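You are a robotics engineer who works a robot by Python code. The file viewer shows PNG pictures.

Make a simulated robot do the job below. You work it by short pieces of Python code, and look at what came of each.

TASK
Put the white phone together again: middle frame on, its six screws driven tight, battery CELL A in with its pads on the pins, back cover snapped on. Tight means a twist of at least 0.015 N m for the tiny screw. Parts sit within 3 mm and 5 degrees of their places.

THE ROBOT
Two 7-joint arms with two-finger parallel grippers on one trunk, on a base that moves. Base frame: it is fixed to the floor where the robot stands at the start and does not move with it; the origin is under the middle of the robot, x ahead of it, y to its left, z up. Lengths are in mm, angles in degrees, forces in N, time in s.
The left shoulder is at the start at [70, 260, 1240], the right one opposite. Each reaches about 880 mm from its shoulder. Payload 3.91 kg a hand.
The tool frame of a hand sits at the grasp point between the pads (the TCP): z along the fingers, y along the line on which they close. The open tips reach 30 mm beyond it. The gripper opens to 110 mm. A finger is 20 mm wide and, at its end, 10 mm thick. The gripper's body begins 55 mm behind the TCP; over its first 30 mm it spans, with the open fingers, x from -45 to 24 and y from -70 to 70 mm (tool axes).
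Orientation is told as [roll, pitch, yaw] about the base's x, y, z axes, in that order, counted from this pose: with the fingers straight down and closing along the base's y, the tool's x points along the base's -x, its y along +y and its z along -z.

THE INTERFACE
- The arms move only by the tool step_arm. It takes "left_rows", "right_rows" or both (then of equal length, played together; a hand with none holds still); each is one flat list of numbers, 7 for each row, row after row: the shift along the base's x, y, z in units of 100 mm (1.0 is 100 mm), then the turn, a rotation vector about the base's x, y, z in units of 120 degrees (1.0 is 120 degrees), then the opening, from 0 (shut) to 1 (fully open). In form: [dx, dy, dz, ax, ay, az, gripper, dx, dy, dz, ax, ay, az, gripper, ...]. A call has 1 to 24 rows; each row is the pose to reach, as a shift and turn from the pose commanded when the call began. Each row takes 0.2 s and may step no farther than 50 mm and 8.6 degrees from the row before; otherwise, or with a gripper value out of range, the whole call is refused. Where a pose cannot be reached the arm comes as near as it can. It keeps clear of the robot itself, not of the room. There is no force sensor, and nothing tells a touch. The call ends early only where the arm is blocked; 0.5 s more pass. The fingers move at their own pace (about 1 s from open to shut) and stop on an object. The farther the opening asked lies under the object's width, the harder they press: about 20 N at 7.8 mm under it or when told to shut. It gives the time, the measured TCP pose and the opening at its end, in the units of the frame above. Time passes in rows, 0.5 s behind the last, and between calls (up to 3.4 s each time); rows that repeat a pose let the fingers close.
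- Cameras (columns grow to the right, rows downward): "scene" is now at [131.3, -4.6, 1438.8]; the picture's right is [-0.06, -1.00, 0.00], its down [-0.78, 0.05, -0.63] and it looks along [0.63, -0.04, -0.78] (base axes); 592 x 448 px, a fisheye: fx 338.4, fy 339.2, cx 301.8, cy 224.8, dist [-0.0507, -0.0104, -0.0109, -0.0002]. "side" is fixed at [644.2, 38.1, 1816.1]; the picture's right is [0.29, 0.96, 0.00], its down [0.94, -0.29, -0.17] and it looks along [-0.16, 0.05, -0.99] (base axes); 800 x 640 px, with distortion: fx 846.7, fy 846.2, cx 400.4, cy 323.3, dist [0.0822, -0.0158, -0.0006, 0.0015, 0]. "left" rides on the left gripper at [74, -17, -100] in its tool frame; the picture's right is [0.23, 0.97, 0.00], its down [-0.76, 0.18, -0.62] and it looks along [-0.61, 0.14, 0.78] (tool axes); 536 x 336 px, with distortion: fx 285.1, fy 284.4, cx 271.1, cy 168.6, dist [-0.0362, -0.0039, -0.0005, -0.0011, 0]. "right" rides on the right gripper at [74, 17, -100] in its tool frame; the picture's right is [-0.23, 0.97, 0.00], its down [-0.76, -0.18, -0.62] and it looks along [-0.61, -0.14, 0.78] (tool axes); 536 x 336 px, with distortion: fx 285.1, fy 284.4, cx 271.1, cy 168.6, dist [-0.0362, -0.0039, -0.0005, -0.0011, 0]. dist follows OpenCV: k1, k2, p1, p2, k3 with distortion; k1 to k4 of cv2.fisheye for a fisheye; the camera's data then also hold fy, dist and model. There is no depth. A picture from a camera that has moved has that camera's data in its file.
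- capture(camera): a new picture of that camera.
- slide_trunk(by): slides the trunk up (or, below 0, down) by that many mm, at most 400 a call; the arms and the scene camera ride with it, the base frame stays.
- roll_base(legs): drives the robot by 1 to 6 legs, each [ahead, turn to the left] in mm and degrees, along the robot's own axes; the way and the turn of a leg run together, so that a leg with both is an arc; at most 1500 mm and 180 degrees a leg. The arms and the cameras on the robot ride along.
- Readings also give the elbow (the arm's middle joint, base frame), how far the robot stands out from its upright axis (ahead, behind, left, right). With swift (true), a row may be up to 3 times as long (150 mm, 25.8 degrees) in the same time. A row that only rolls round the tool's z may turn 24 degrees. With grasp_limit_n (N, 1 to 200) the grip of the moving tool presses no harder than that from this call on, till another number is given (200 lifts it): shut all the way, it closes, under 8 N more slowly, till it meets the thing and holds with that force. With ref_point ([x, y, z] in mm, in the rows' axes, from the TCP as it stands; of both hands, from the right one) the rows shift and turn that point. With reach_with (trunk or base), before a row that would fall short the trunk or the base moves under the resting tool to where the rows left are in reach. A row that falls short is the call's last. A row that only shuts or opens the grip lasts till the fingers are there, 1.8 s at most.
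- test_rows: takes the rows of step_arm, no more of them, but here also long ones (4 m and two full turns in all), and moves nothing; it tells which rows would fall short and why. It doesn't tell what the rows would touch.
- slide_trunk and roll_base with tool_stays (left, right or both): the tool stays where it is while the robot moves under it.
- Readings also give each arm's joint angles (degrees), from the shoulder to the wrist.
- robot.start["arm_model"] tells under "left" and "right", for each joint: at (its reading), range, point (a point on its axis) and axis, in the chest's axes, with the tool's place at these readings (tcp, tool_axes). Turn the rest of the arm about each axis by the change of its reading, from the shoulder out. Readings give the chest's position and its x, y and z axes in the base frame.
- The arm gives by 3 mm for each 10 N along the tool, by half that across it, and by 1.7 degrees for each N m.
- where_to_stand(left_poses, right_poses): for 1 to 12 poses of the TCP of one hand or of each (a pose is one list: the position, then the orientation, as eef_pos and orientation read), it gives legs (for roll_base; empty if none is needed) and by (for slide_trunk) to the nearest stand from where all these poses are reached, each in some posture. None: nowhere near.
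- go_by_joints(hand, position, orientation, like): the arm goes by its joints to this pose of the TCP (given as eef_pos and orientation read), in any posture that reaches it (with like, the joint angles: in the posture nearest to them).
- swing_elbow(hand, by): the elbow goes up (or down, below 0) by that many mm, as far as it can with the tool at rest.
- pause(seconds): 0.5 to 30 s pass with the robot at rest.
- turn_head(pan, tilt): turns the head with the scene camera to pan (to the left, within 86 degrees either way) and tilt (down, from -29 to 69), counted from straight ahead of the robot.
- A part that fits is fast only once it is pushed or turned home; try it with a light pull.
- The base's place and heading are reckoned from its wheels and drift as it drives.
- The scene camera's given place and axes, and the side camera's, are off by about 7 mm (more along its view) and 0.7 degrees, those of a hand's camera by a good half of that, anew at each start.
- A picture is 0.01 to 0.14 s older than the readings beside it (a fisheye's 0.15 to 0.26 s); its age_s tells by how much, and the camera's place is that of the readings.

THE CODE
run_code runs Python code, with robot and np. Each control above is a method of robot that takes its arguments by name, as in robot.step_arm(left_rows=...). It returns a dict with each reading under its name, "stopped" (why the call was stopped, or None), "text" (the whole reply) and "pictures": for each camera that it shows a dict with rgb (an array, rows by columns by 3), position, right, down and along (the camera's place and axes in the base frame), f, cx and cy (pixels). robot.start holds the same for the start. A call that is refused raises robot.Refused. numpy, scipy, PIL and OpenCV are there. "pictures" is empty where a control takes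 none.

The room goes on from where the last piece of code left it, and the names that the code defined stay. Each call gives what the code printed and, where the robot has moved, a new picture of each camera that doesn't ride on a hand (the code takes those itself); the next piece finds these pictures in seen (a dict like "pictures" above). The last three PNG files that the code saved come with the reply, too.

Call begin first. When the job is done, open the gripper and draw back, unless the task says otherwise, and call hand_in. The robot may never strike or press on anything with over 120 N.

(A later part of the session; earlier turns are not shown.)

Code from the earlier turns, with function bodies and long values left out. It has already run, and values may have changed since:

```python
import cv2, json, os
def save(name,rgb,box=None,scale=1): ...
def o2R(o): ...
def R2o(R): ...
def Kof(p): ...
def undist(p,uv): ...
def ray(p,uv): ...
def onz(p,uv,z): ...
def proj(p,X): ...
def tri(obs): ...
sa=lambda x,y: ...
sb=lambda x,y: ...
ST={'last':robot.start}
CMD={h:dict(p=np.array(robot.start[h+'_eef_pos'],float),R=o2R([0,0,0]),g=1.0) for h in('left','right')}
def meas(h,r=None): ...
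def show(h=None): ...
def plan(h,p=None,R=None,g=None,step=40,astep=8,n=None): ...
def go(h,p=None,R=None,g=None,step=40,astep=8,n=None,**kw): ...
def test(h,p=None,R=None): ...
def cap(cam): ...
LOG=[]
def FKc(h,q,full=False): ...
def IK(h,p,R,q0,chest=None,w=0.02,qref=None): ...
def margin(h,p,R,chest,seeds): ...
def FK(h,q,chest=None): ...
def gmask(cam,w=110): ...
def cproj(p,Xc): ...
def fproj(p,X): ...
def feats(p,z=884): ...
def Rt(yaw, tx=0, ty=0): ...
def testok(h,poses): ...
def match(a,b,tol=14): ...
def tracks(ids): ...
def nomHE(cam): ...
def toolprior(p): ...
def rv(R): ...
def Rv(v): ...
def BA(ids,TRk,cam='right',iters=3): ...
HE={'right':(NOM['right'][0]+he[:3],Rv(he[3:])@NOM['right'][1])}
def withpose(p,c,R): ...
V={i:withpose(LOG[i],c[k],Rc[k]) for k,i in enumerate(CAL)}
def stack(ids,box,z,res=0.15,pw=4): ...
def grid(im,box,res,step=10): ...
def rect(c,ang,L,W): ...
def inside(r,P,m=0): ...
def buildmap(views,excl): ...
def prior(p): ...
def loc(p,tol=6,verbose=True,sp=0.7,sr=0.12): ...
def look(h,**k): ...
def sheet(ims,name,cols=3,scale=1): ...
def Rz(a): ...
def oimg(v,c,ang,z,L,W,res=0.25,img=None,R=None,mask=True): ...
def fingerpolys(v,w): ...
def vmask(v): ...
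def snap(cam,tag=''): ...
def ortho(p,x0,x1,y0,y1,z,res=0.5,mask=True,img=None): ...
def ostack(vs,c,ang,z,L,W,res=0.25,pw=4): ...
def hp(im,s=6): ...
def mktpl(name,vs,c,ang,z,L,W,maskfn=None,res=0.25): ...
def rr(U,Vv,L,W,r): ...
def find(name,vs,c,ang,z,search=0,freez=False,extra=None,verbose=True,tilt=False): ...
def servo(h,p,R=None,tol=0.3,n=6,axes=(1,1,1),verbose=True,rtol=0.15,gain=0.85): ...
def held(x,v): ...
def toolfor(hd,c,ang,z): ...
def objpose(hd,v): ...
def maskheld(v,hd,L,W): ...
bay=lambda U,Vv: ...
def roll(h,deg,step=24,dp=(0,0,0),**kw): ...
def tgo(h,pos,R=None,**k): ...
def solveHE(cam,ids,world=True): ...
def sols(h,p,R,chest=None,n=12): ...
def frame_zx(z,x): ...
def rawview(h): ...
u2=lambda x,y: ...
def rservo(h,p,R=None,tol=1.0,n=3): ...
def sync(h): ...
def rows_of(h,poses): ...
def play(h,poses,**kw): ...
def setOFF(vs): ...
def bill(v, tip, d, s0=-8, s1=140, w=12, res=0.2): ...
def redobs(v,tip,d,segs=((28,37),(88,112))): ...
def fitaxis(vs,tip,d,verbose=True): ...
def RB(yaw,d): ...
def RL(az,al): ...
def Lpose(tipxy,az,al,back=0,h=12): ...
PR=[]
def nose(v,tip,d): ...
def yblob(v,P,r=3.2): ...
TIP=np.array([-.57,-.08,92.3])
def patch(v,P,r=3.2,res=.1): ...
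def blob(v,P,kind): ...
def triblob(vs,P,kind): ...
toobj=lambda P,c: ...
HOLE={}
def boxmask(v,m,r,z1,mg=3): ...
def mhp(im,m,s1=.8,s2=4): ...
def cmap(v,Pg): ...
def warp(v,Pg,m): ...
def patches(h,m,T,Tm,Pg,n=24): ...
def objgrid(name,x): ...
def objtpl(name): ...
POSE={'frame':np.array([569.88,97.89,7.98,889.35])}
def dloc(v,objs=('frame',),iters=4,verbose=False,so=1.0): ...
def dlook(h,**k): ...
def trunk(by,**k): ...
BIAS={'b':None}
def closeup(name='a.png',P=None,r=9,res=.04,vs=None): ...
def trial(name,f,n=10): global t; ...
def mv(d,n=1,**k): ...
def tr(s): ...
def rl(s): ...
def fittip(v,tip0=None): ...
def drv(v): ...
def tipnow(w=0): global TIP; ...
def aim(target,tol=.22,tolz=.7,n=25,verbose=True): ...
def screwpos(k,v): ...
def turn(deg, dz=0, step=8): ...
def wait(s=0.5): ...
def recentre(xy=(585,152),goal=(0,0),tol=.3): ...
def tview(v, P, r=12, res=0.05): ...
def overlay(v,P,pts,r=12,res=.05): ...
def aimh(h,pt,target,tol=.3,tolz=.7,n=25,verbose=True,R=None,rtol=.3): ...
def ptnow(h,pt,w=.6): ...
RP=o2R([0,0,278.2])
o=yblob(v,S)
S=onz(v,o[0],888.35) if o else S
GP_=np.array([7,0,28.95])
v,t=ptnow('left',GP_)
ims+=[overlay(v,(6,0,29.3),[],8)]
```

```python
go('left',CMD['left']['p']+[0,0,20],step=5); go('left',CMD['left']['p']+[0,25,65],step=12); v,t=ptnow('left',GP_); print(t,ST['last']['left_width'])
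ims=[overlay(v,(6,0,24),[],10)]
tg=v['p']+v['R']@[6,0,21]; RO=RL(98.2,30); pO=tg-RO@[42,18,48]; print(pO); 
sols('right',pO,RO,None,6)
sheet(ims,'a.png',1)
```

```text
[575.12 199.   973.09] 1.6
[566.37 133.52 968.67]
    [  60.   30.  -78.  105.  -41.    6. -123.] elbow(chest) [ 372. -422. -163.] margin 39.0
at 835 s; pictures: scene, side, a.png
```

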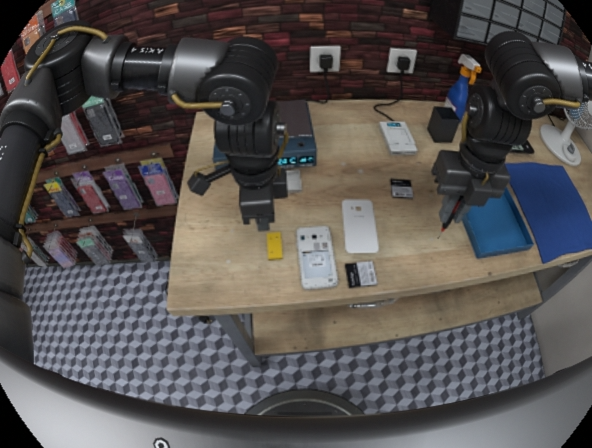

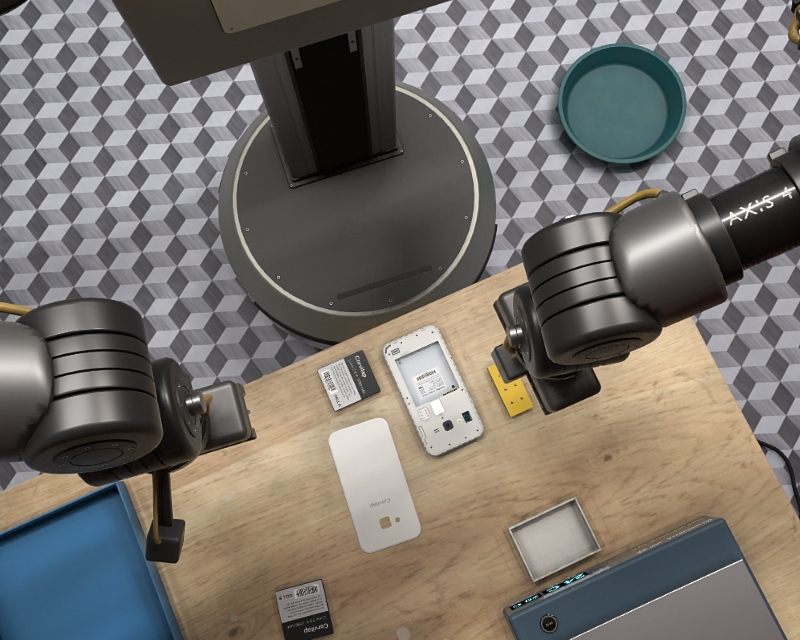

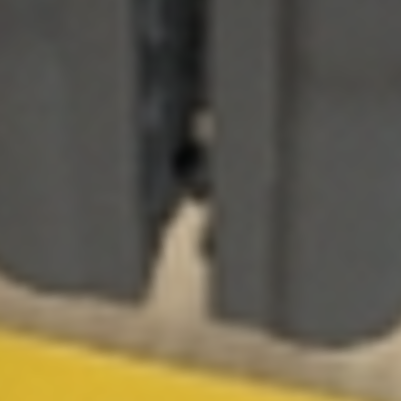

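```python
ok=tgo('right',[575,-70,1050],[0,0,265]) and tgo('right',pO-RO[:,2]*110+[0,0,0],RO) and tgo('right',pO-RO[:,2]*30,RO,step=20)
vr=look('right'); vl=dlook('left'); tg=vl['p']+vl['R']@[6,0,21]; print('cam in left tool',vl['R'].T@(vr['position']-vl['p'])); show('right')
save('a.png',vr['rgb'],None,2)
```

```text
loc 677 p [572.16 107.56 984.74] o [ -0.26  60.09 -81.51] n 368 / 423 sd [0.14 0.09 0.11] vs read [1.32 2.69 1.37]
cam in left tool [-133.6     2.95  -98.75]
right t 841.4 pos [570.6, 104.8, 985.0] ori [-0.3, 60.1, -81.9] w 14.8 cmd [570.08 107.8  983.67] [  0.   60.  -81.8] J [82.3, 33.1, -110.6, 108.3, -13.4, 11.9, -113.5]
at 841 s; pictures: scene, side, a.png
```

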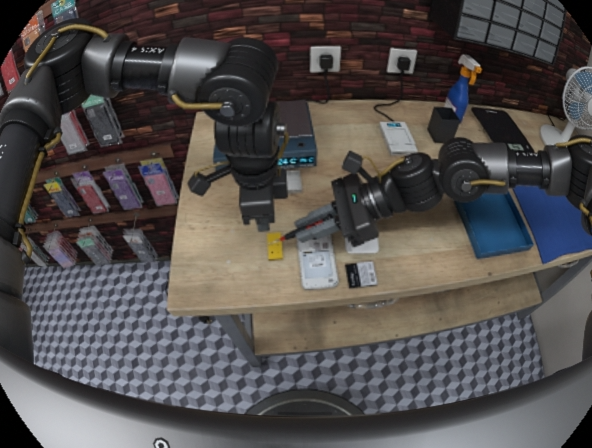

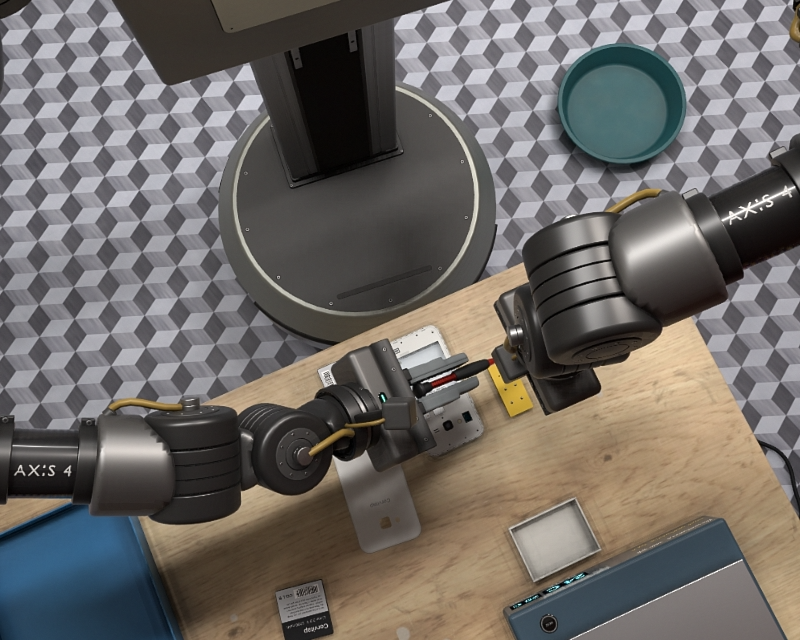

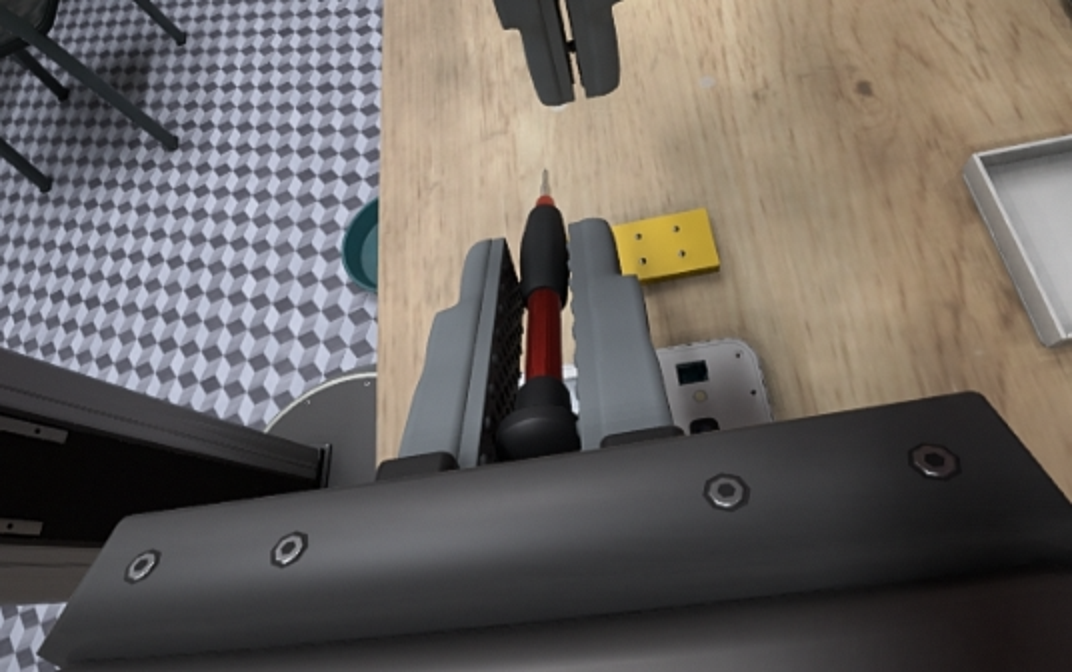

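```python
tgo('right',CMD['right']['p']+RO[:,2]*32+RO[:,0]*4+RO[:,1]*0+vl['R']@[0,-2.5,0],RO,step=12); wait(.6)
vr=look('right'); vl=dlook('left'); print('cam in left tool',vl['R'].T@(vr['position']-vl['p']))
def gapimg(v,vl,res=.05):
    # picture laid on the plane of the gap: x to the right, z down
    xs=np.arange(-12,14,res);zs=np.arange(8,36,res);X_,Z_=np.meshgrid(xs,zs)
    return None
def zoom(v,P,r=10,res=.04,pts=(),fr=None):
    im,A_,B_,e1,e2,ok=patch(v,P,r,res); im=im.copy(); n=P-v['position'];D=np.linalg.norm(n);n/=D
    for q in pts:
        w=np.array(q)-v['position'];w=w*D/(w@n)-n*D
        cv2.circle(im,(int(round((w@e1+r)/res)),int(round((w@e2+r)/res))),2,(255,0,0),-1)
    return im,(lambda x,y: fproj(v,P+e1*(x*res-r)+e2*(y*res-r)))
L2W=lambda q: vl['p']+vl['R']@np.array(q,float)
P=L2W([6,0,21]);pts=[L2W(q) for q in([6,0,21],[6,0,29],[10,0,29],[-10,0,29],[1.5,0,28.5])]
a,fa=zoom(vr,P,pts=pts);b,fb=zoom(vl,P,pts=pts); sheet([a,b],'a.png',2,1.3)
```

```text
loc 679 p [564.65 136.65 973.09] o [ -0.19  60.09 -81.49] n 283 / 316 sd [0.14 0.1  0.12] vs read [1.96 1.8  2.48]
cam in left tool [-103.72   -0.41  -87.11]
at 843 s; pictures: scene, side, a.png
```

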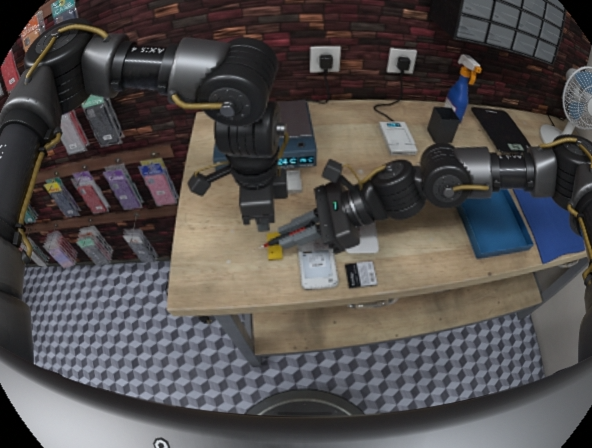

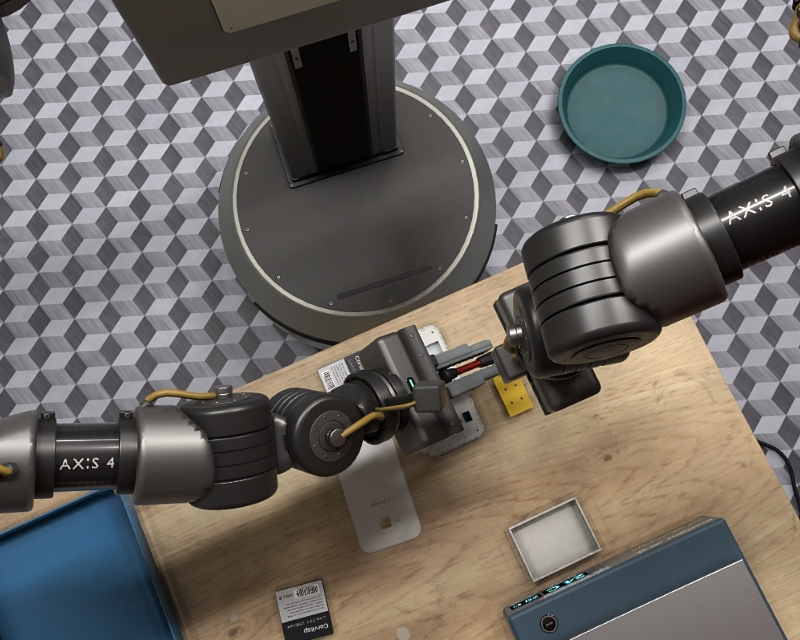

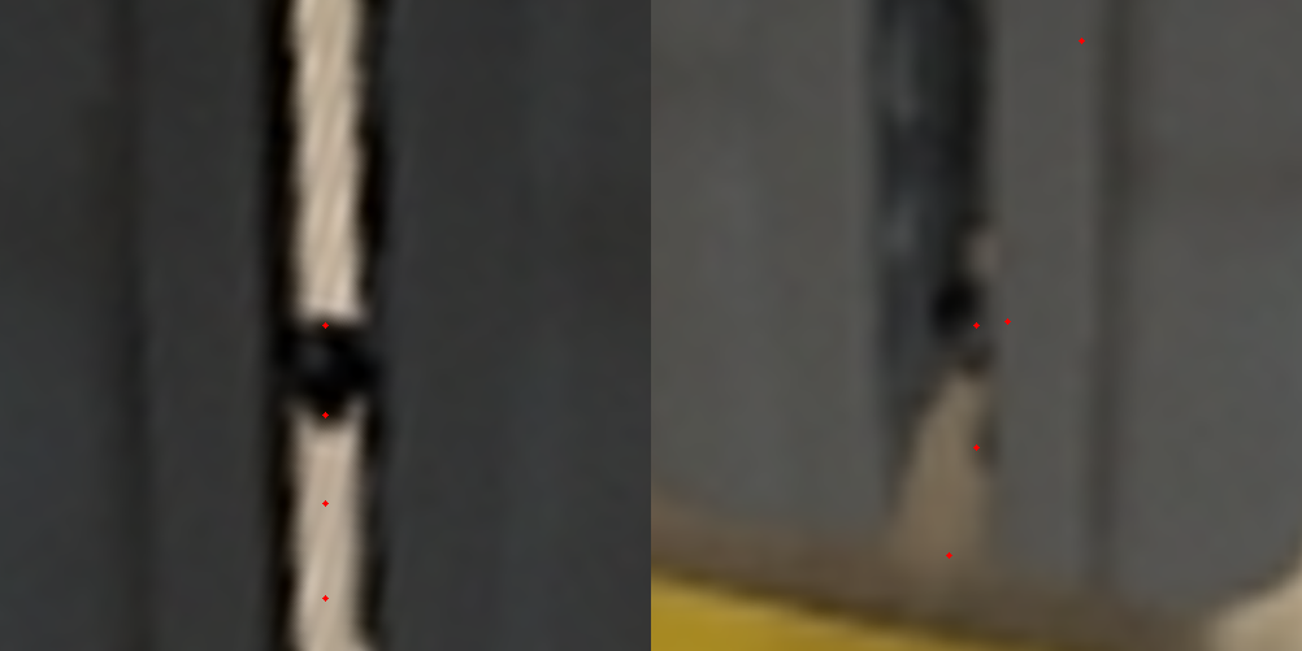

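```python
tgo('right',CMD['right']['p']-RO[:,2]*70,RO,step=20)
tgo('left',CMD['left']['p']+[0,0,75],step=15); wait(.6); vl=dlook('left')
tg=L2W([5,0,22]); RO2=RL(98.2,8); pO=tg-RO2@[49,18,8]-[2,0,0]
ok=tgo('right',pO-RO2[:,2]*90,RO2,step=20) and tgo('right',pO,RO2,step=15); show('right'); print(ST['last']['right_elbow'])
wait(.6);vr=look('right'); vl=dlook('left'); print('cam in left tool',vl['R'].T@(vr['position']-vl['p']))
P=L2W([5,0,22]);pts=[L2W(q) for q in([5,0,21],[5,0,29],[10,0,29])]
a,fa=zoom(vr,P,7,.025,pts=pts); save('a.png',a); save('b.png',vr['rgb'],None,1.5)
```

```text
right t 850.3 pos [561.0, 175.7, 1007.2] ori [1.3, 81.6, -80.2] w 14.8 cmd [ 558.26  180.12 1005.75] [  0.   82.  -81.8] J [69.4, 27.6, -104.1, 101.9, 2.2, 18.3, -117.5]
[520.7, -294.6, 1140.3]
loc 682 p [ 562.14  177.55 1006.7 ] o [  2.71  81.86 -78.57] n 129 / 138 sd [0.24 0.31 0.35] vs read [0.73 2.79 1.36]
cam in left tool [-102.59    2.    -20.5 ]
at 851 s; pictures: scene, side, a.png, b.png
```

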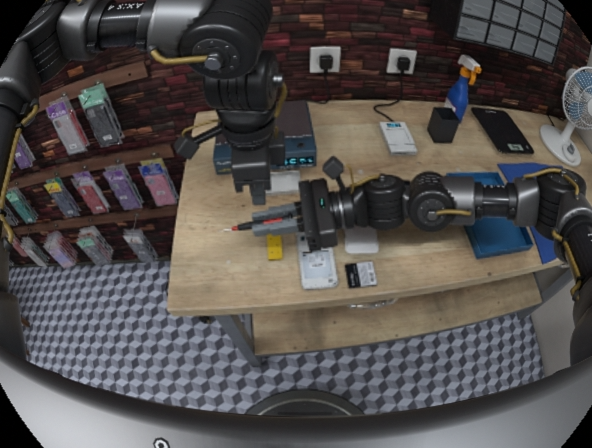

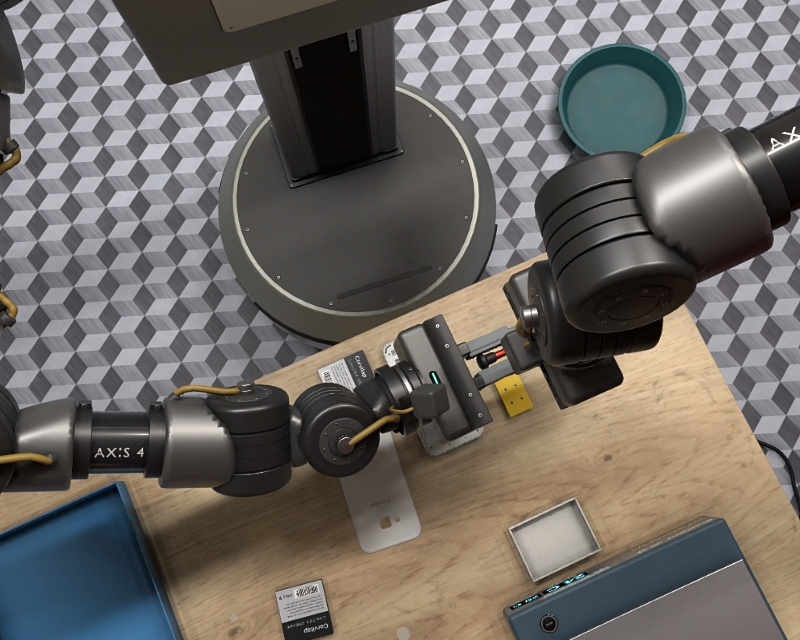

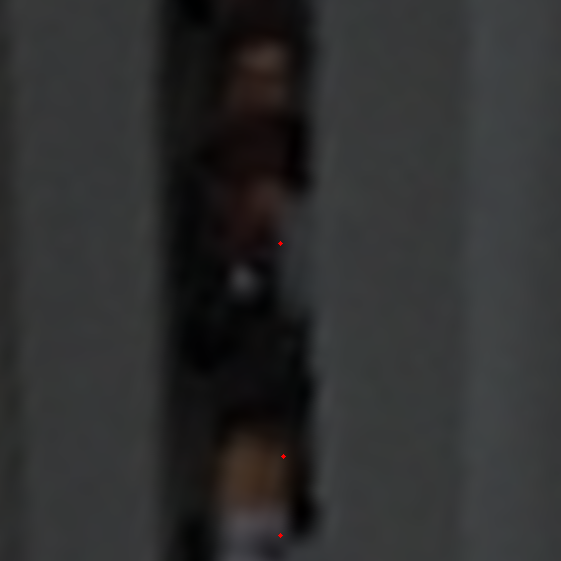

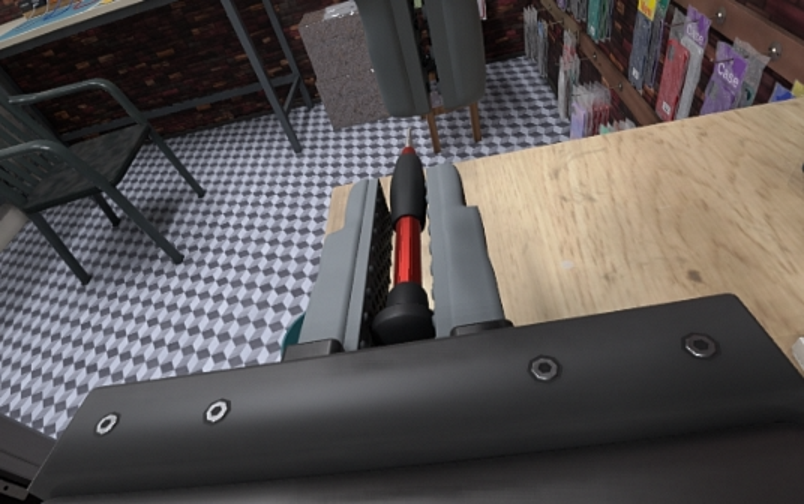

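```python
va,vb=V[679],V[680]; Pq=vb['p']+vb['R']@[6,0,21]
_,fa=zoom(va,Pq);_,fb=zoom(vb,Pq)
for nm,a,b in [('head',(325,359),(965-651,305)),('tip',(326,409),(972-651,356))]:
    X_,res=tri([(va,fa(a[0]/1.3,a[1]/1.3)),(vb,fb(b[0]/1.3,b[1]/1.3))]); print(nm,vb['R'].T@(X_-vb['p']),res)
tgo('right',CMD['right']['p']-RO2[:,2]*120,RO2,step=20)
tgo('left',[585,265,1010],RP,step=15)
tgo('right',[580,20,1050],[0,0,265]); tgo('right',[575,60,1010],[0,0,200])
def holepos(nm,x): return np.r_[x[:2]+(Rz(x[2])@np.r_[HOLE[nm],0])[:2],889.35]
v,t=tipnow(.6);print(TIP,v['obj'])
def H(nm,dz): return lambda v: holepos(nm,v['obj']['frame'])+[0,0,dz]
v,t=aim(H('TR',6),tol=1,tolz=1.5); v,t=aim(H('TR',1.3),tol=.2,tolz=.55)
d1=886.6-t[2];trunk(d1);v,t=tipnow(.6);print('probe',t-H('TR',0)(v),TIP); a=zoom(v,t,6,.04)[0]
trunk(-d1);go('right',CMD['right']['p']+[0,0,8]);v,t=tipnow(.6);print(v['obj']); sheet([a,zoom(v,H('TR',0)(v),6,.04,[H('TR',-.7)(v)])[0]],'a.png',2)
```

```text
head [ 5.09  0.28 21.52] [array([ 0.54, -0.2 ]), array([-0.54, -0.1 ])]
tip [ 5.42  0.15 24.07] [array([ 0.22, -0.08]), array([-0.22, -0.04])]
no nose
[-0.9   0.37 91.65] {'frame': array([569.79,  98.  ,   7.94, 889.35])}
no nose
no nose
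no nose
aim 2 tip [629.7   79.76 895.69] err [-0.14 -0.82 -0.34] TIP [-0.9   0.37 91.65] 
no nose
no nose
no nose
no nose
aim 3 tip [629.39  79.02 890.54] err [ 0.15 -0.08  0.11] TIP [-0.9   0.37 91.65] 
no nose
probe [-0.1   0.16  0.1 ] [-0.9   0.37 91.65]
no nose
{'frame': array([569.7 ,  98.08,   7.97, 889.35])}
at 872 s; pictures: scene, side, a.png
```

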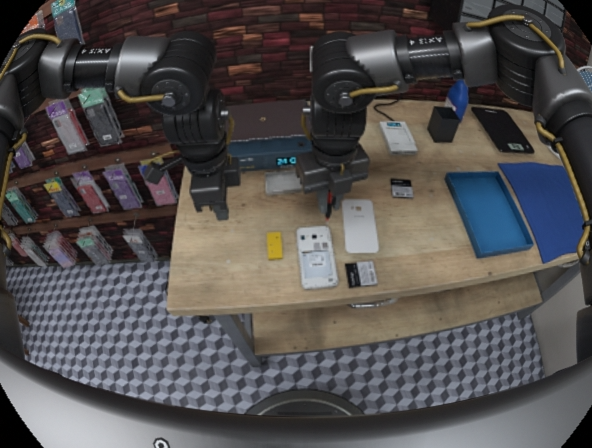

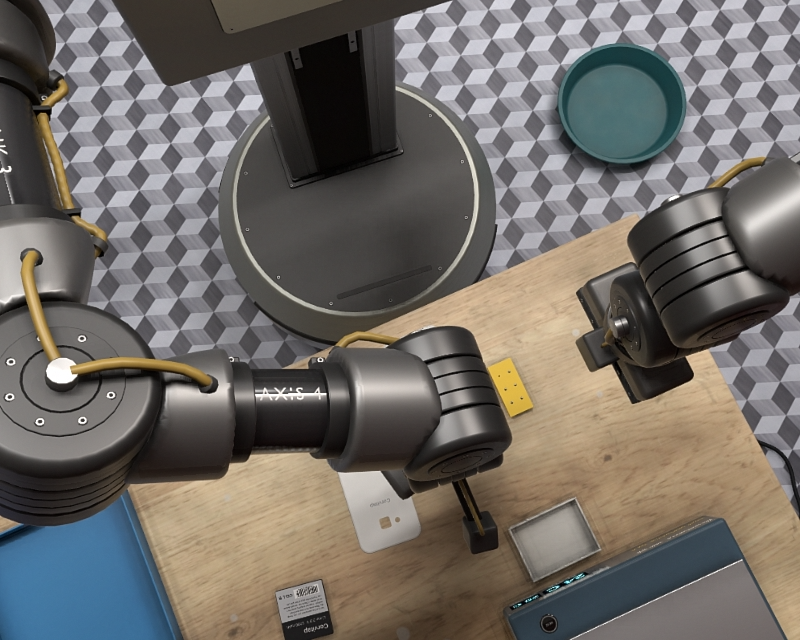

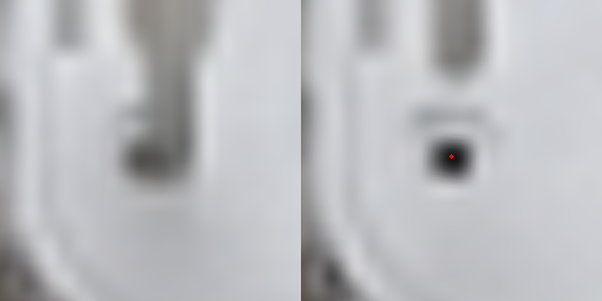

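```python
ims=[]
for vv in (V[636],v):
    im,ss,ts,n=bill(vv,*drv(vv),-6,130,10,.16); ims.append(im); f=im.astype(float);red=(f[...,0]-f[...,1])/(f[...,0]+25);k=(ss>14)&(ss<42);print(red[k].max(),(red[k]>.25).sum()*.16**2)
sheet(ims,'a.png',2); save('b.png',v['rgb'],(200,40,350,220),4); show('right')
```

```text
0.44751381215469616 30.7968
0.42592592592592593 28.5184
right t 872.0 pos [627.3, 77.1, 991.2] ori [0.0, 0.3, -159.9] w 14.8 cmd [626.18  81.3  989.79] [   0.    0. -160.] J [104.4, 2.6, -116.3, 92.7, -63.7, 12.9, -18.4]
at 872 s; pictures: a.png, b.png
```

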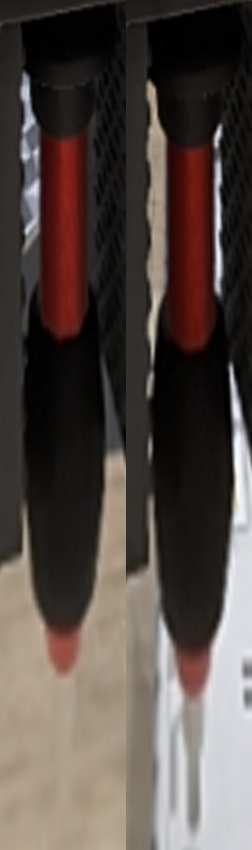

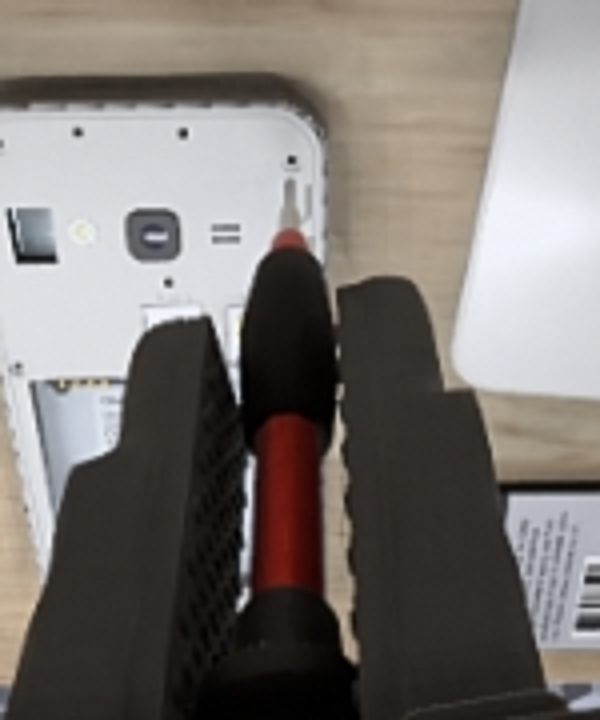

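```python
def cross(ss,pr,lev):
    k=np.where((pr[:-1]-lev)*(pr[1:]-lev)<=0)[0]
    if not len(k): return np.nan
    k=k[0]; return ss[k]+(ss[k+1]-ss[k])*(lev-pr[k])/(pr[k+1]-pr[k]+1e-9)
def dfeat(v,tip,d):
    im,ss,ts,n=bill(v,tip,d,18,124,8,.1);f=im.astype(float);c=np.abs(ts)<1.2;R_=f[...,0];rd=f[...,0]-f[...,1]
    sel=lambda a,b:(ss>a)&(ss<b)
    k=sel(20,42);pr=R_[k][:,c].mean(1);dark=np.median(R_[sel(42,50)][:,c]);br=np.percentile(pr,75);s_end=cross(ss[k],pr,(dark+br)/2)
    g=f.mean(2)[sel(35,41)].mean(0);m=len(ts)//2;d0=g[m-15:m+15].mean()
    tl=cross(ts[m::-1],g[m::-1],(d0+g[m-62:m-52].mean())/2);tr_=cross(ts[m:],g[m:],(d0+g[m+52:m+62].mean())/2)
    pr=rd[:,c].mean(1);k=sel(102,122);s_top=cross(ss[k],pr[k],np.median(pr[sel(100,108)])/2)
    k=sel(68,92);s_mid=cross(ss[k][::-1],pr[k][::-1],np.median(pr[sel(84,90)])/2)
    q=rd[sel(98,108)].mean(0);q=np.clip(q/q.max()*2.5-.5,0,1);t_top=(q@ts)/q.sum()
    return np.array([(tl+tr_)/2,s_end,t_top,s_top,s_mid]),n
T0_=np.array([-.57,-.08,91.65]);C0_=np.array([-.57,-.08,-33.0])
def feat0(v,tp=T0_,cp=C0_):
    d=cp-tp;d/=np.linalg.norm(d); return dfeat(v,v['p']+v['R']@tp,v['R']@d)[0]
F=np.array([feat0(a) for a,b in PR]+[feat0(V[i]) for i in (177,196,200,205)]);print(F);FREF=np.median(F,0)
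for i in (260,300,400,500,600,630,636,679,v['id']):
    while i not in V or V[i]['cam']!='right': i+=1
    print(i,feat0(V[i])-FREF,V[i].get('tipT'))
```

```text
[[ -0.02  28.24  -0.14 108.35  76.47]
 [ -0.02  28.11  -0.16 108.32  76.48]
 [ -0.04  27.94   0.13 108.3   76.56]
 [ -0.04  27.99  -0.06 108.25  76.58]
 [ -0.03  28.08  -0.14 108.31  76.5 ]
 [ -0.01  28.22  -0.06 108.28  76.39]
 [ -0.02  28.14   0.01 108.33  76.47]
 [ -0.05  28.02   0.03 108.3   76.56]
 [ -0.02  28.17  -0.21 108.37  76.59]
 [ -0.04  28.21  -0.04 108.35  76.48]
 [ -0.04  28.24  -0.04 108.33  76.47]
 [ -0.04  28.25  -0.1  108.33  76.48]]
260 [-0.01  0.02 -0.2   0.01  0.01] None
300 [-0.26  1.3  -0.11  0.16  0.4 ] None
400 [ 0.02  0.97 -0.21  0.14  0.25] [-1.13 -0.25 92.3 ]
500 [-0.12  1.21  0.06  0.14  0.57] [-1.41 -0.09 92.3 ]
600 [-0.15 -0.02 -0.15  0.14  0.01] [-0.22  0.25 91.65]
630 [-0.21  0.94 -0.33  0.21  0.25] [-0.71  0.25 91.65]
636 [-0.08 -1.    0.24 -0.81 -0.93] [ 0.45  0.52 91.64]
679 [ 0.02 -1.39  0.09 -1.34 -1.4 ] None
693 [ 0.15 -1.31  0.28 -2.16 -2.27] [-0.9   0.37 91.65]
at 872 s; pictures: none, as the robot has not moved
```

```python
DS=dict(x=np.array([-.9,.37,-.57,2.0]))   # tip x, tip y, cap x, slip
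def dpose(x):
    cp=np.array([x[2],-.08,-33+x[3]]);tp=np.array([x[0],x[1],91.65+x[3]]);d=cp-tp;return tp,cp,d/np.linalg.norm(d)
def fittip(v):
    x=DS['x'].copy();cam=HE['right'][0]
    for it in range(3):
        tp,cp,d=dpose(x);f,n=dfeat(v,v['p']+v['R']@tp,v['R']@d);r=f-FREF;n=v['R'].T@n;J=[]
        for k,s in enumerate((38,38,103,115,84)):
            a=s/124.65;G=np.array([[1-a,0,a,0],[0,1-a,0,0],[0,0,0,1.]]);c=cam-(tp+d*s);m=c-d*(c@d)
            J.append(n@G if k in(0,2) else (d-m/(m@m)*(c@d))@G)
        w=np.array([1/.05,1/.12,1/.3,1/.06,1/.08])*np.isfinite(r);r=np.nan_to_num(r)
        A=np.vstack([np.array(J)*w[:,None],[[0,0,1/.15,0]],np.eye(4)*.2]);b=np.r_[r*w,(-.57-x[2])/.15,np.zeros(4)]
        dx=np.linalg.lstsq(A,b,rcond=None)[0];x=x+dx
        if np.abs(dx).max()<.03: break
    tp,cp,d=dpose(x);v['tipT']=tp;v['dT']=d;v['dx_']=x;v['dres']=(b-A@dx)[:5]
    if v['id']>=len(LOG)-3: DS['x']=x
    return tp
for i in (196,300,400,500,600,630,636,679,693):
    while i not in V or V[i]['cam']!='right': i+=1
    old=V[i].get('tipT');fittip(V[i]);print(i,V[i]['dx_'],V[i]['dres'],old)
go('right',CMD['right']['p']+[0,0,8]);v,t=tipnow(.5);print(DS)
v,t=aim([655,90,897],tol=1.5,tolz=1.5); v,t=aim([655,90,884],tol=1.5,tolz=.8)
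for i in range(4):
    go('right',CMD['right']['p']+[0,0,-1.3]); v,t=tipnow(.5); print(t,(CMD['right']['p']-BIAS['b'])[2].round(2),DS['x'])
go('right',CMD['right']['p']+[0,0,18],step=6); v,t=tipnow(.5); print(DS['x'])
```

```text
196 [-0.59 -0.06 -0.56 -0.03] [-0.    0.17  0.04  0.21 -0.4 ] None
300 [-1.39  0.17 -0.54 -0.05] [ 0.01  0.43 -0.14  0.52 -0.98] None
400 [-1.11 -0.25 -0.54 -0.04] [ 0.03  0.52 -0.77  0.64 -1.2 ] [-1.13 -0.25 92.3 ]
500 [-1.36 -0.04 -0.59 -0.04] [-0.01 -0.37  0.33 -0.45  0.85] [-1.41 -0.09 92.3 ]
600 [-0.52  0.24 -0.55 -0.15] [ 0.01  0.34 -0.31  0.41 -0.77] [-0.22  0.25 91.65]
630 [-1.1   0.17 -0.54 -0.13] [ 0.04  0.64 -0.91  0.78 -1.47] [-0.71  0.25 91.65]
636 [-0.42  0.14 -0.54  0.77] [-0.04  0.26  0.87  0.32 -0.61] [ 0.45  0.52 91.64]
679 [-0.35 -0.06 -0.58  1.31] [-0.02 -0.19  0.5  -0.23  0.44] None
693 [-0.44 -0.38 -0.52  2.14] [-0.03  0.54  0.77  0.65 -1.23] [-0.9   0.37 91.65]
{'x': array([-0.45, -0.42, -0.52,  2.17])}
aim 1 tip [655.08  89.98 896.86] err [-0.08  0.02  0.14] TIP [-0.39 -0.39 93.8 ] 
aim 1 tip [654.67  89.31 884.01] err [ 0.33  0.69 -0.01] TIP [-0.37 -0.41 93.81] 
[654.9   89.5  882.69] 882.71 [-0.32 -0.52 -0.53  2.15]
[655.46  89.87 881.78] 881.41 [-0.39 -0.33 -0.53  2.15]
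[654.75  89.79 880.53] 880.11 [-0.37 -0.25 -0.52  2.13]
[654.78  89.63 880.46] 878.81 [-0.5  -0.04 -0.51  2.14]
[-0.43 -0.36 -0.52  2.16]
at 884 s; pictures: scene, side
```

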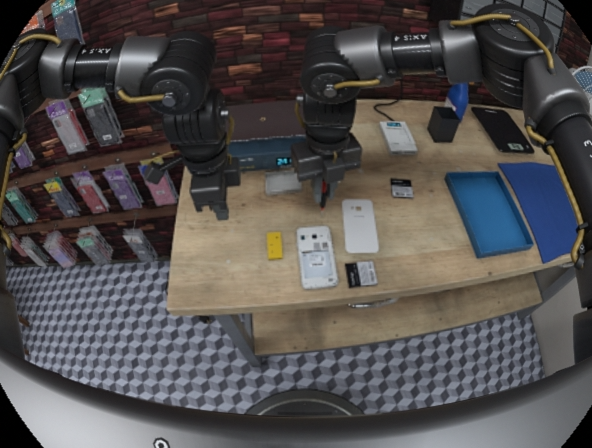

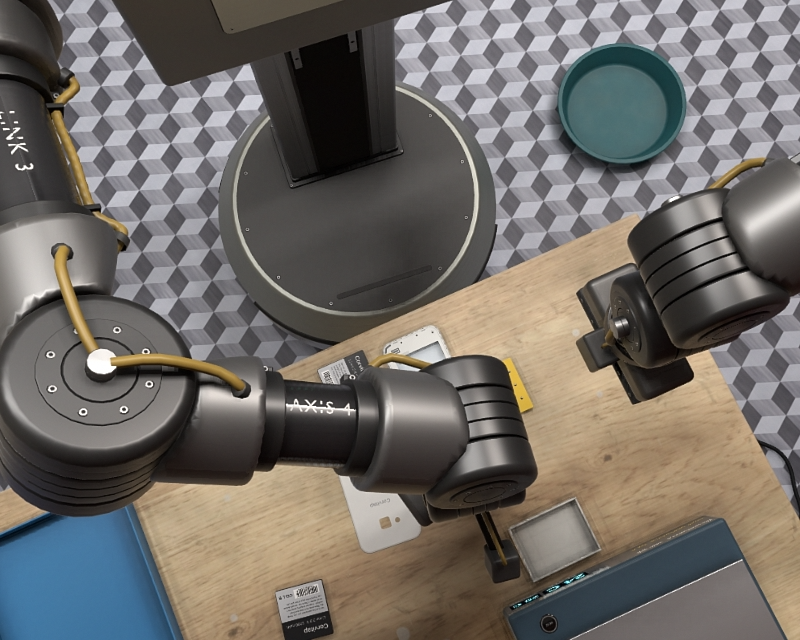

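```python
tgo('right',[620,20,1050],[0,0,190],step=20); tgo('right',[560,-130,1060],[0,0,180])
SP=np.array([5.35,0,28.95])
Hm=holepos('ML',POSE['frame']); 
def measure_holes(v,names=None):
    out={}
    for nm in names or HOLE:
        P=holepos(nm,v['obj']['frame'])-[0,0,.62]
        for it in range(2):
            o=blob(v,P,'dark')
            if o is None: break
            P=onz(v,o[0],888.73)
        if o is not None: out[nm]=P
    return out
tgo('left',Hm-RP@SP+[0,20,45],RP,step=25); tgo('left',Hm-RP@SP+RP@[-8,0,-9],RP,step=12); wait(.6); vh=dlook('left')
mh=measure_holes(vh); print(vh['obj'],{k:(p-holepos(k,vh['obj']['frame']))[:2] for k,p in mh.items()},mh['ML'],holepos('ML',np.array([569.7,98.08,7.97])))
a=zoom(vh,mh['ML'],9,.04,[mh['ML']])[0]; b=zoom(vh,vh['p']+vh['R']@[6,0,21],9,.04,[vh['p']+vh['R']@[5.09,0,21.5]])[0]; sheet([a,b],'a.png',2); save('b.png',vh['rgb'],None,1.6)
```

```text
{'frame': array([569.99,  97.73,   7.98, 889.35])} {'TL': array([-0.14,  0.15]), 'ML': array([-0.21,  0.14]), 'BL': array([-0.28, -0.28]), 'BR': array([-0.24, -0.08])} [579.06 129.2  888.73] [578.98 129.41 889.35]
at 891 s; pictures: scene, side, a.png, b.png
```

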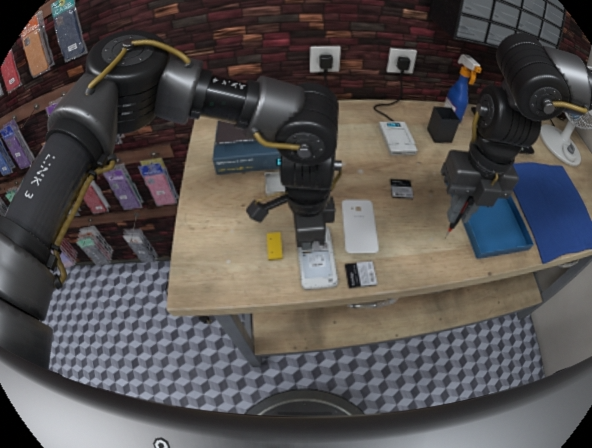

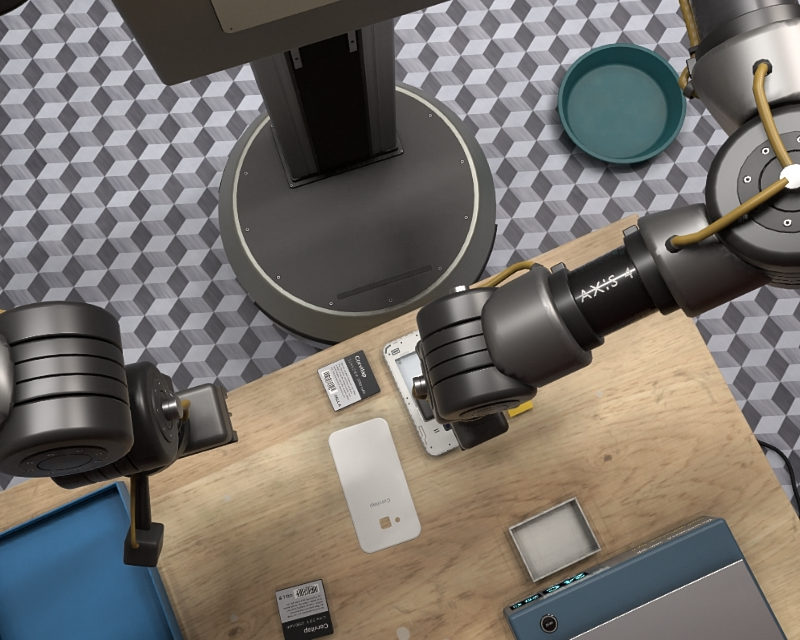

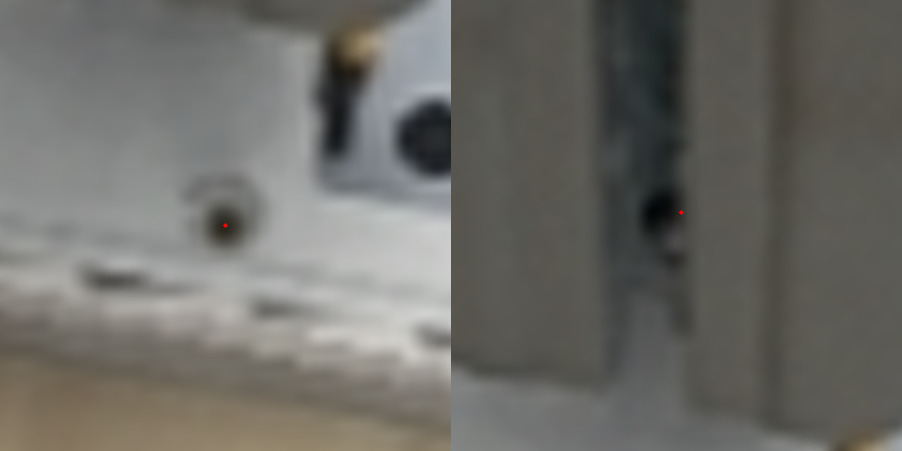

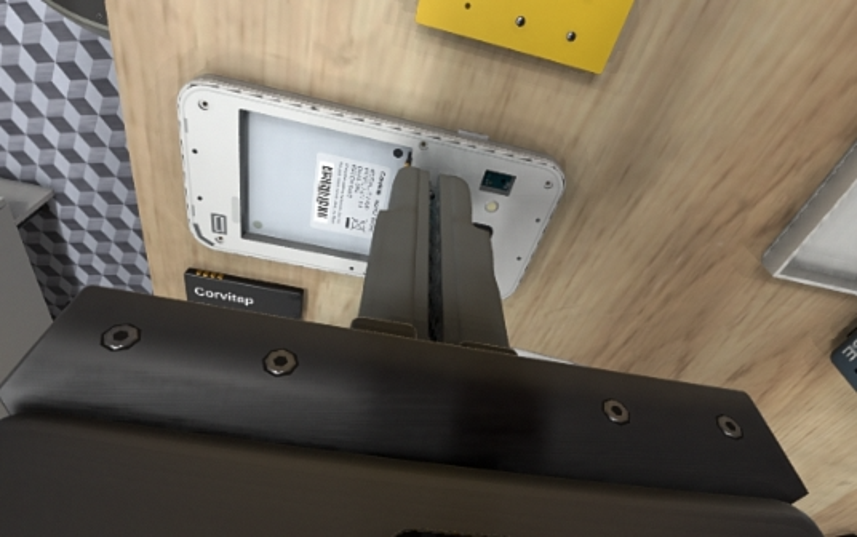

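```python
SP=np.array([5.35,.25,28.95]);Hm=np.array([579.04,129.26,889.35])
v,t=aimh('left',SP,Hm+[0,0,4],tol=.8,tolz=1,R=RP)
for k in range(6):
    v,t=aimh('left',SP,Hm+[0,0,1.2],tol=.2,tolz=.55,n=30); f0=v['obj']['frame'].copy()
    d1=Hm[2]-1.0-t[2];trunk(d1); v,t=ptnow('left',SP); f1=v['obj']['frame']
    Hn=Hm+holepos('ML',f1)-holepos('ML',f0); e=t-Hn; print('pressed',e,'phone moved',f1-f0)
    if np.hypot(*e[:2])<.17: break
    trunk(-d1);v,t=ptnow('left',SP);Hm=Hm+holepos('ML',v['obj']['frame'])-holepos('ML',f0)
save('a.png',zoom(v,Hn,9,.03,[Hn-[0,0,.62]])[0])
```

```text
aim left 2 [579.42 129.24 893.79] err [-0.38  0.02 -0.44] [-0.03 -0.11  0.09]
aim left 4 [579.06 129.28 890.22] err [-0.02 -0.02  0.33] [0. 0. 0.]
pressed [ 0.14 -0.13  0.24] phone moved [ 0.01 -0.03  0.03  0.  ]
aim left 30 [578.45 128.82 891.18] err [ 0.27  0.53 -0.63] [0. 0. 0.]
pressed [-0.13 -0.71  0.2 ] phone moved [ 0.   -0.02  0.    0.  ]
aim left 9 [578.53 129.57 890.64] err [ 0.19 -0.02 -0.09] [0. 0. 0.]
pressed [-0.02 -0.03  0.26] phone moved [-0.03 -0.01  0.04  0.  ]
at 947 s; pictures: scene, side, a.png
```

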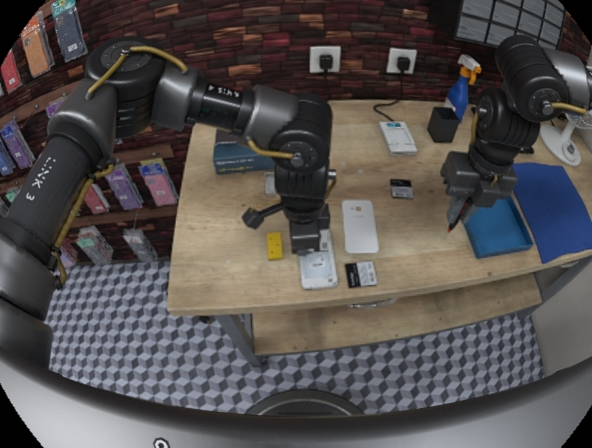

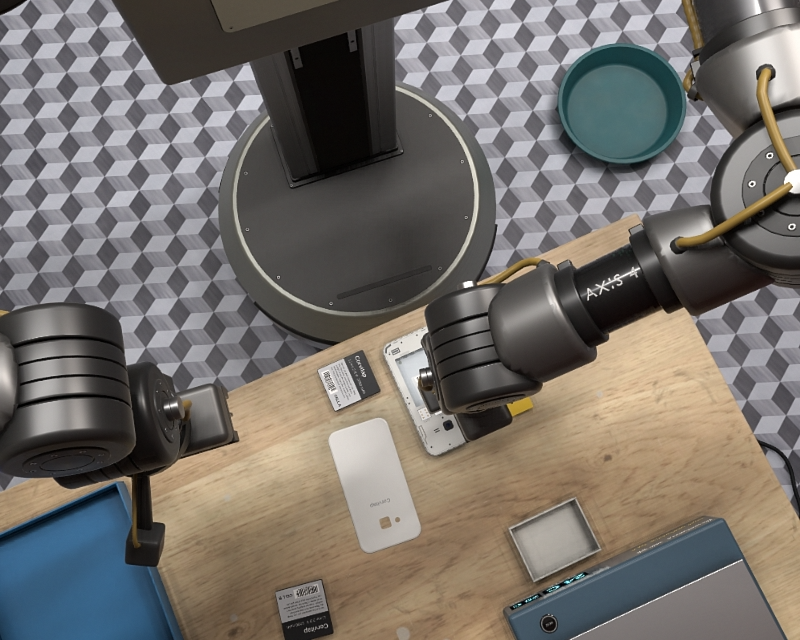

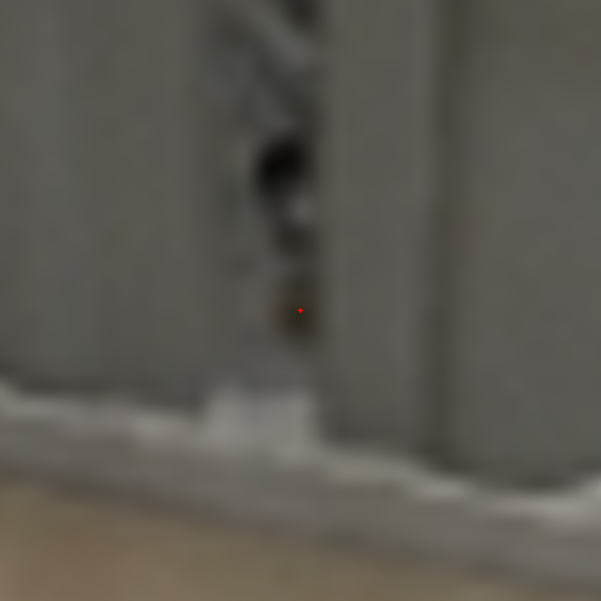

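```python
go('left',g=5/110); v,t=ptnow('left',SP,1.0); print(ST['last']['left_width'],t-Hn,v['obj']); Hn2=Hn+holepos('ML',v['obj']['frame'])-holepos('ML',f1)
ims=[zoom(v,Hn2,7,.035,[Hn2-[0,0,.62]])[0]]
trunk(-d1+4); v,t=ptnow('left',SP); ims+=[zoom(v,Hn2,7,.035,[Hn2-[0,0,.62]])[0]]
go('left',CMD['left']['p']+[0,0,3]); trunk(-4); go('left',CMD['left']['p']+RP@[-8,0,0]); v,t=ptnow('left',SP); ims+=[zoom(v,Hn2,7,.035,[Hn2-[0,0,.62]])[0]]
sheet(ims,'a.png',3)
```

```text
5.0 [-0.14 -0.31  0.24] {'frame': array([570.43,  97.94,   7.91, 889.35])}
at 953 s; pictures: scene, side, a.png
```

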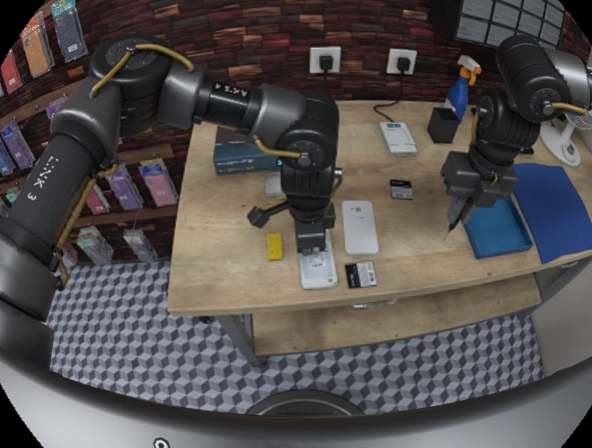

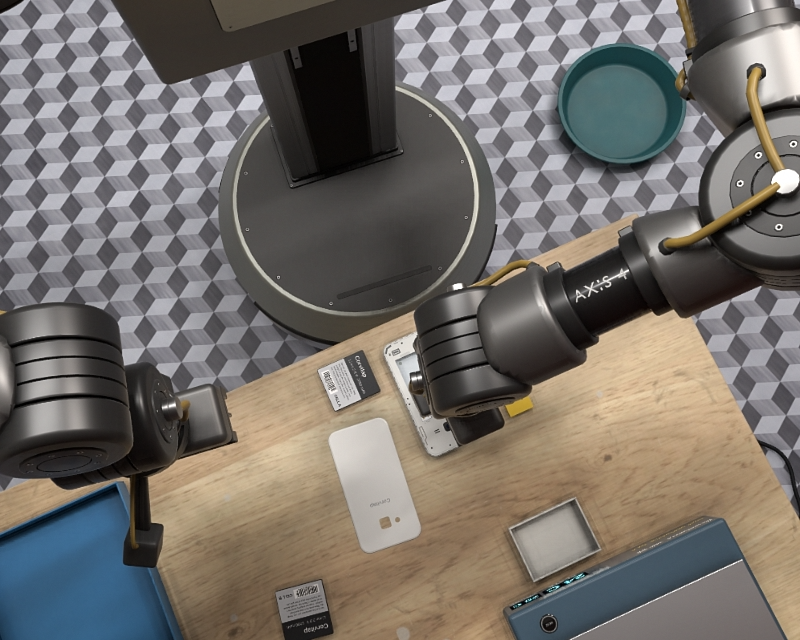

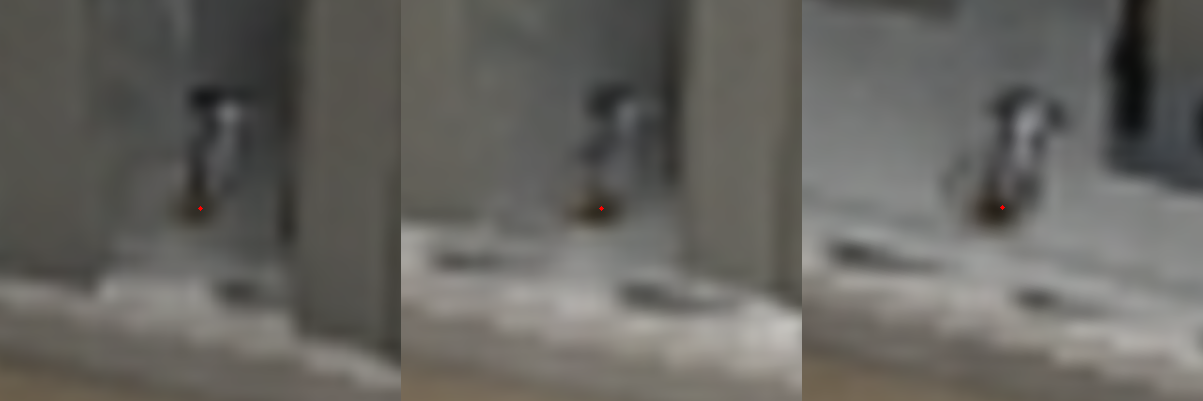

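```python
go('left',CMD['left']['p']+[0,0,15],g=60/110)
SV=[];ims=[]
for yaw in (278,233,188,143,98):
    R=o2R([0,0,yaw])
    if not tgo('left',Hn2-R@[12,0,29]+[0,0,10],R): break
    wait(.6);v=dlook('left');SV.append(v);ims.append(zoom(v,Hn2,6,.04,[Hn2-[0,0,.62]])[0]); print(v['obj'])
sheet(ims,'a.png',5)
```

```text
{'frame': array([570.59,  98.06,   7.95, 889.35])}
{'frame': array([570.57,  98.14,   8.  , 889.35])}
{'frame': array([570.58,  98.21,   7.94, 889.35])}
{'frame': array([570.95,  98.24,   8.19, 889.35])}
{'frame': array([570.61,  98.27,   8.1 , 889.35])}
at 963 s; pictures: scene, side, a.png
```

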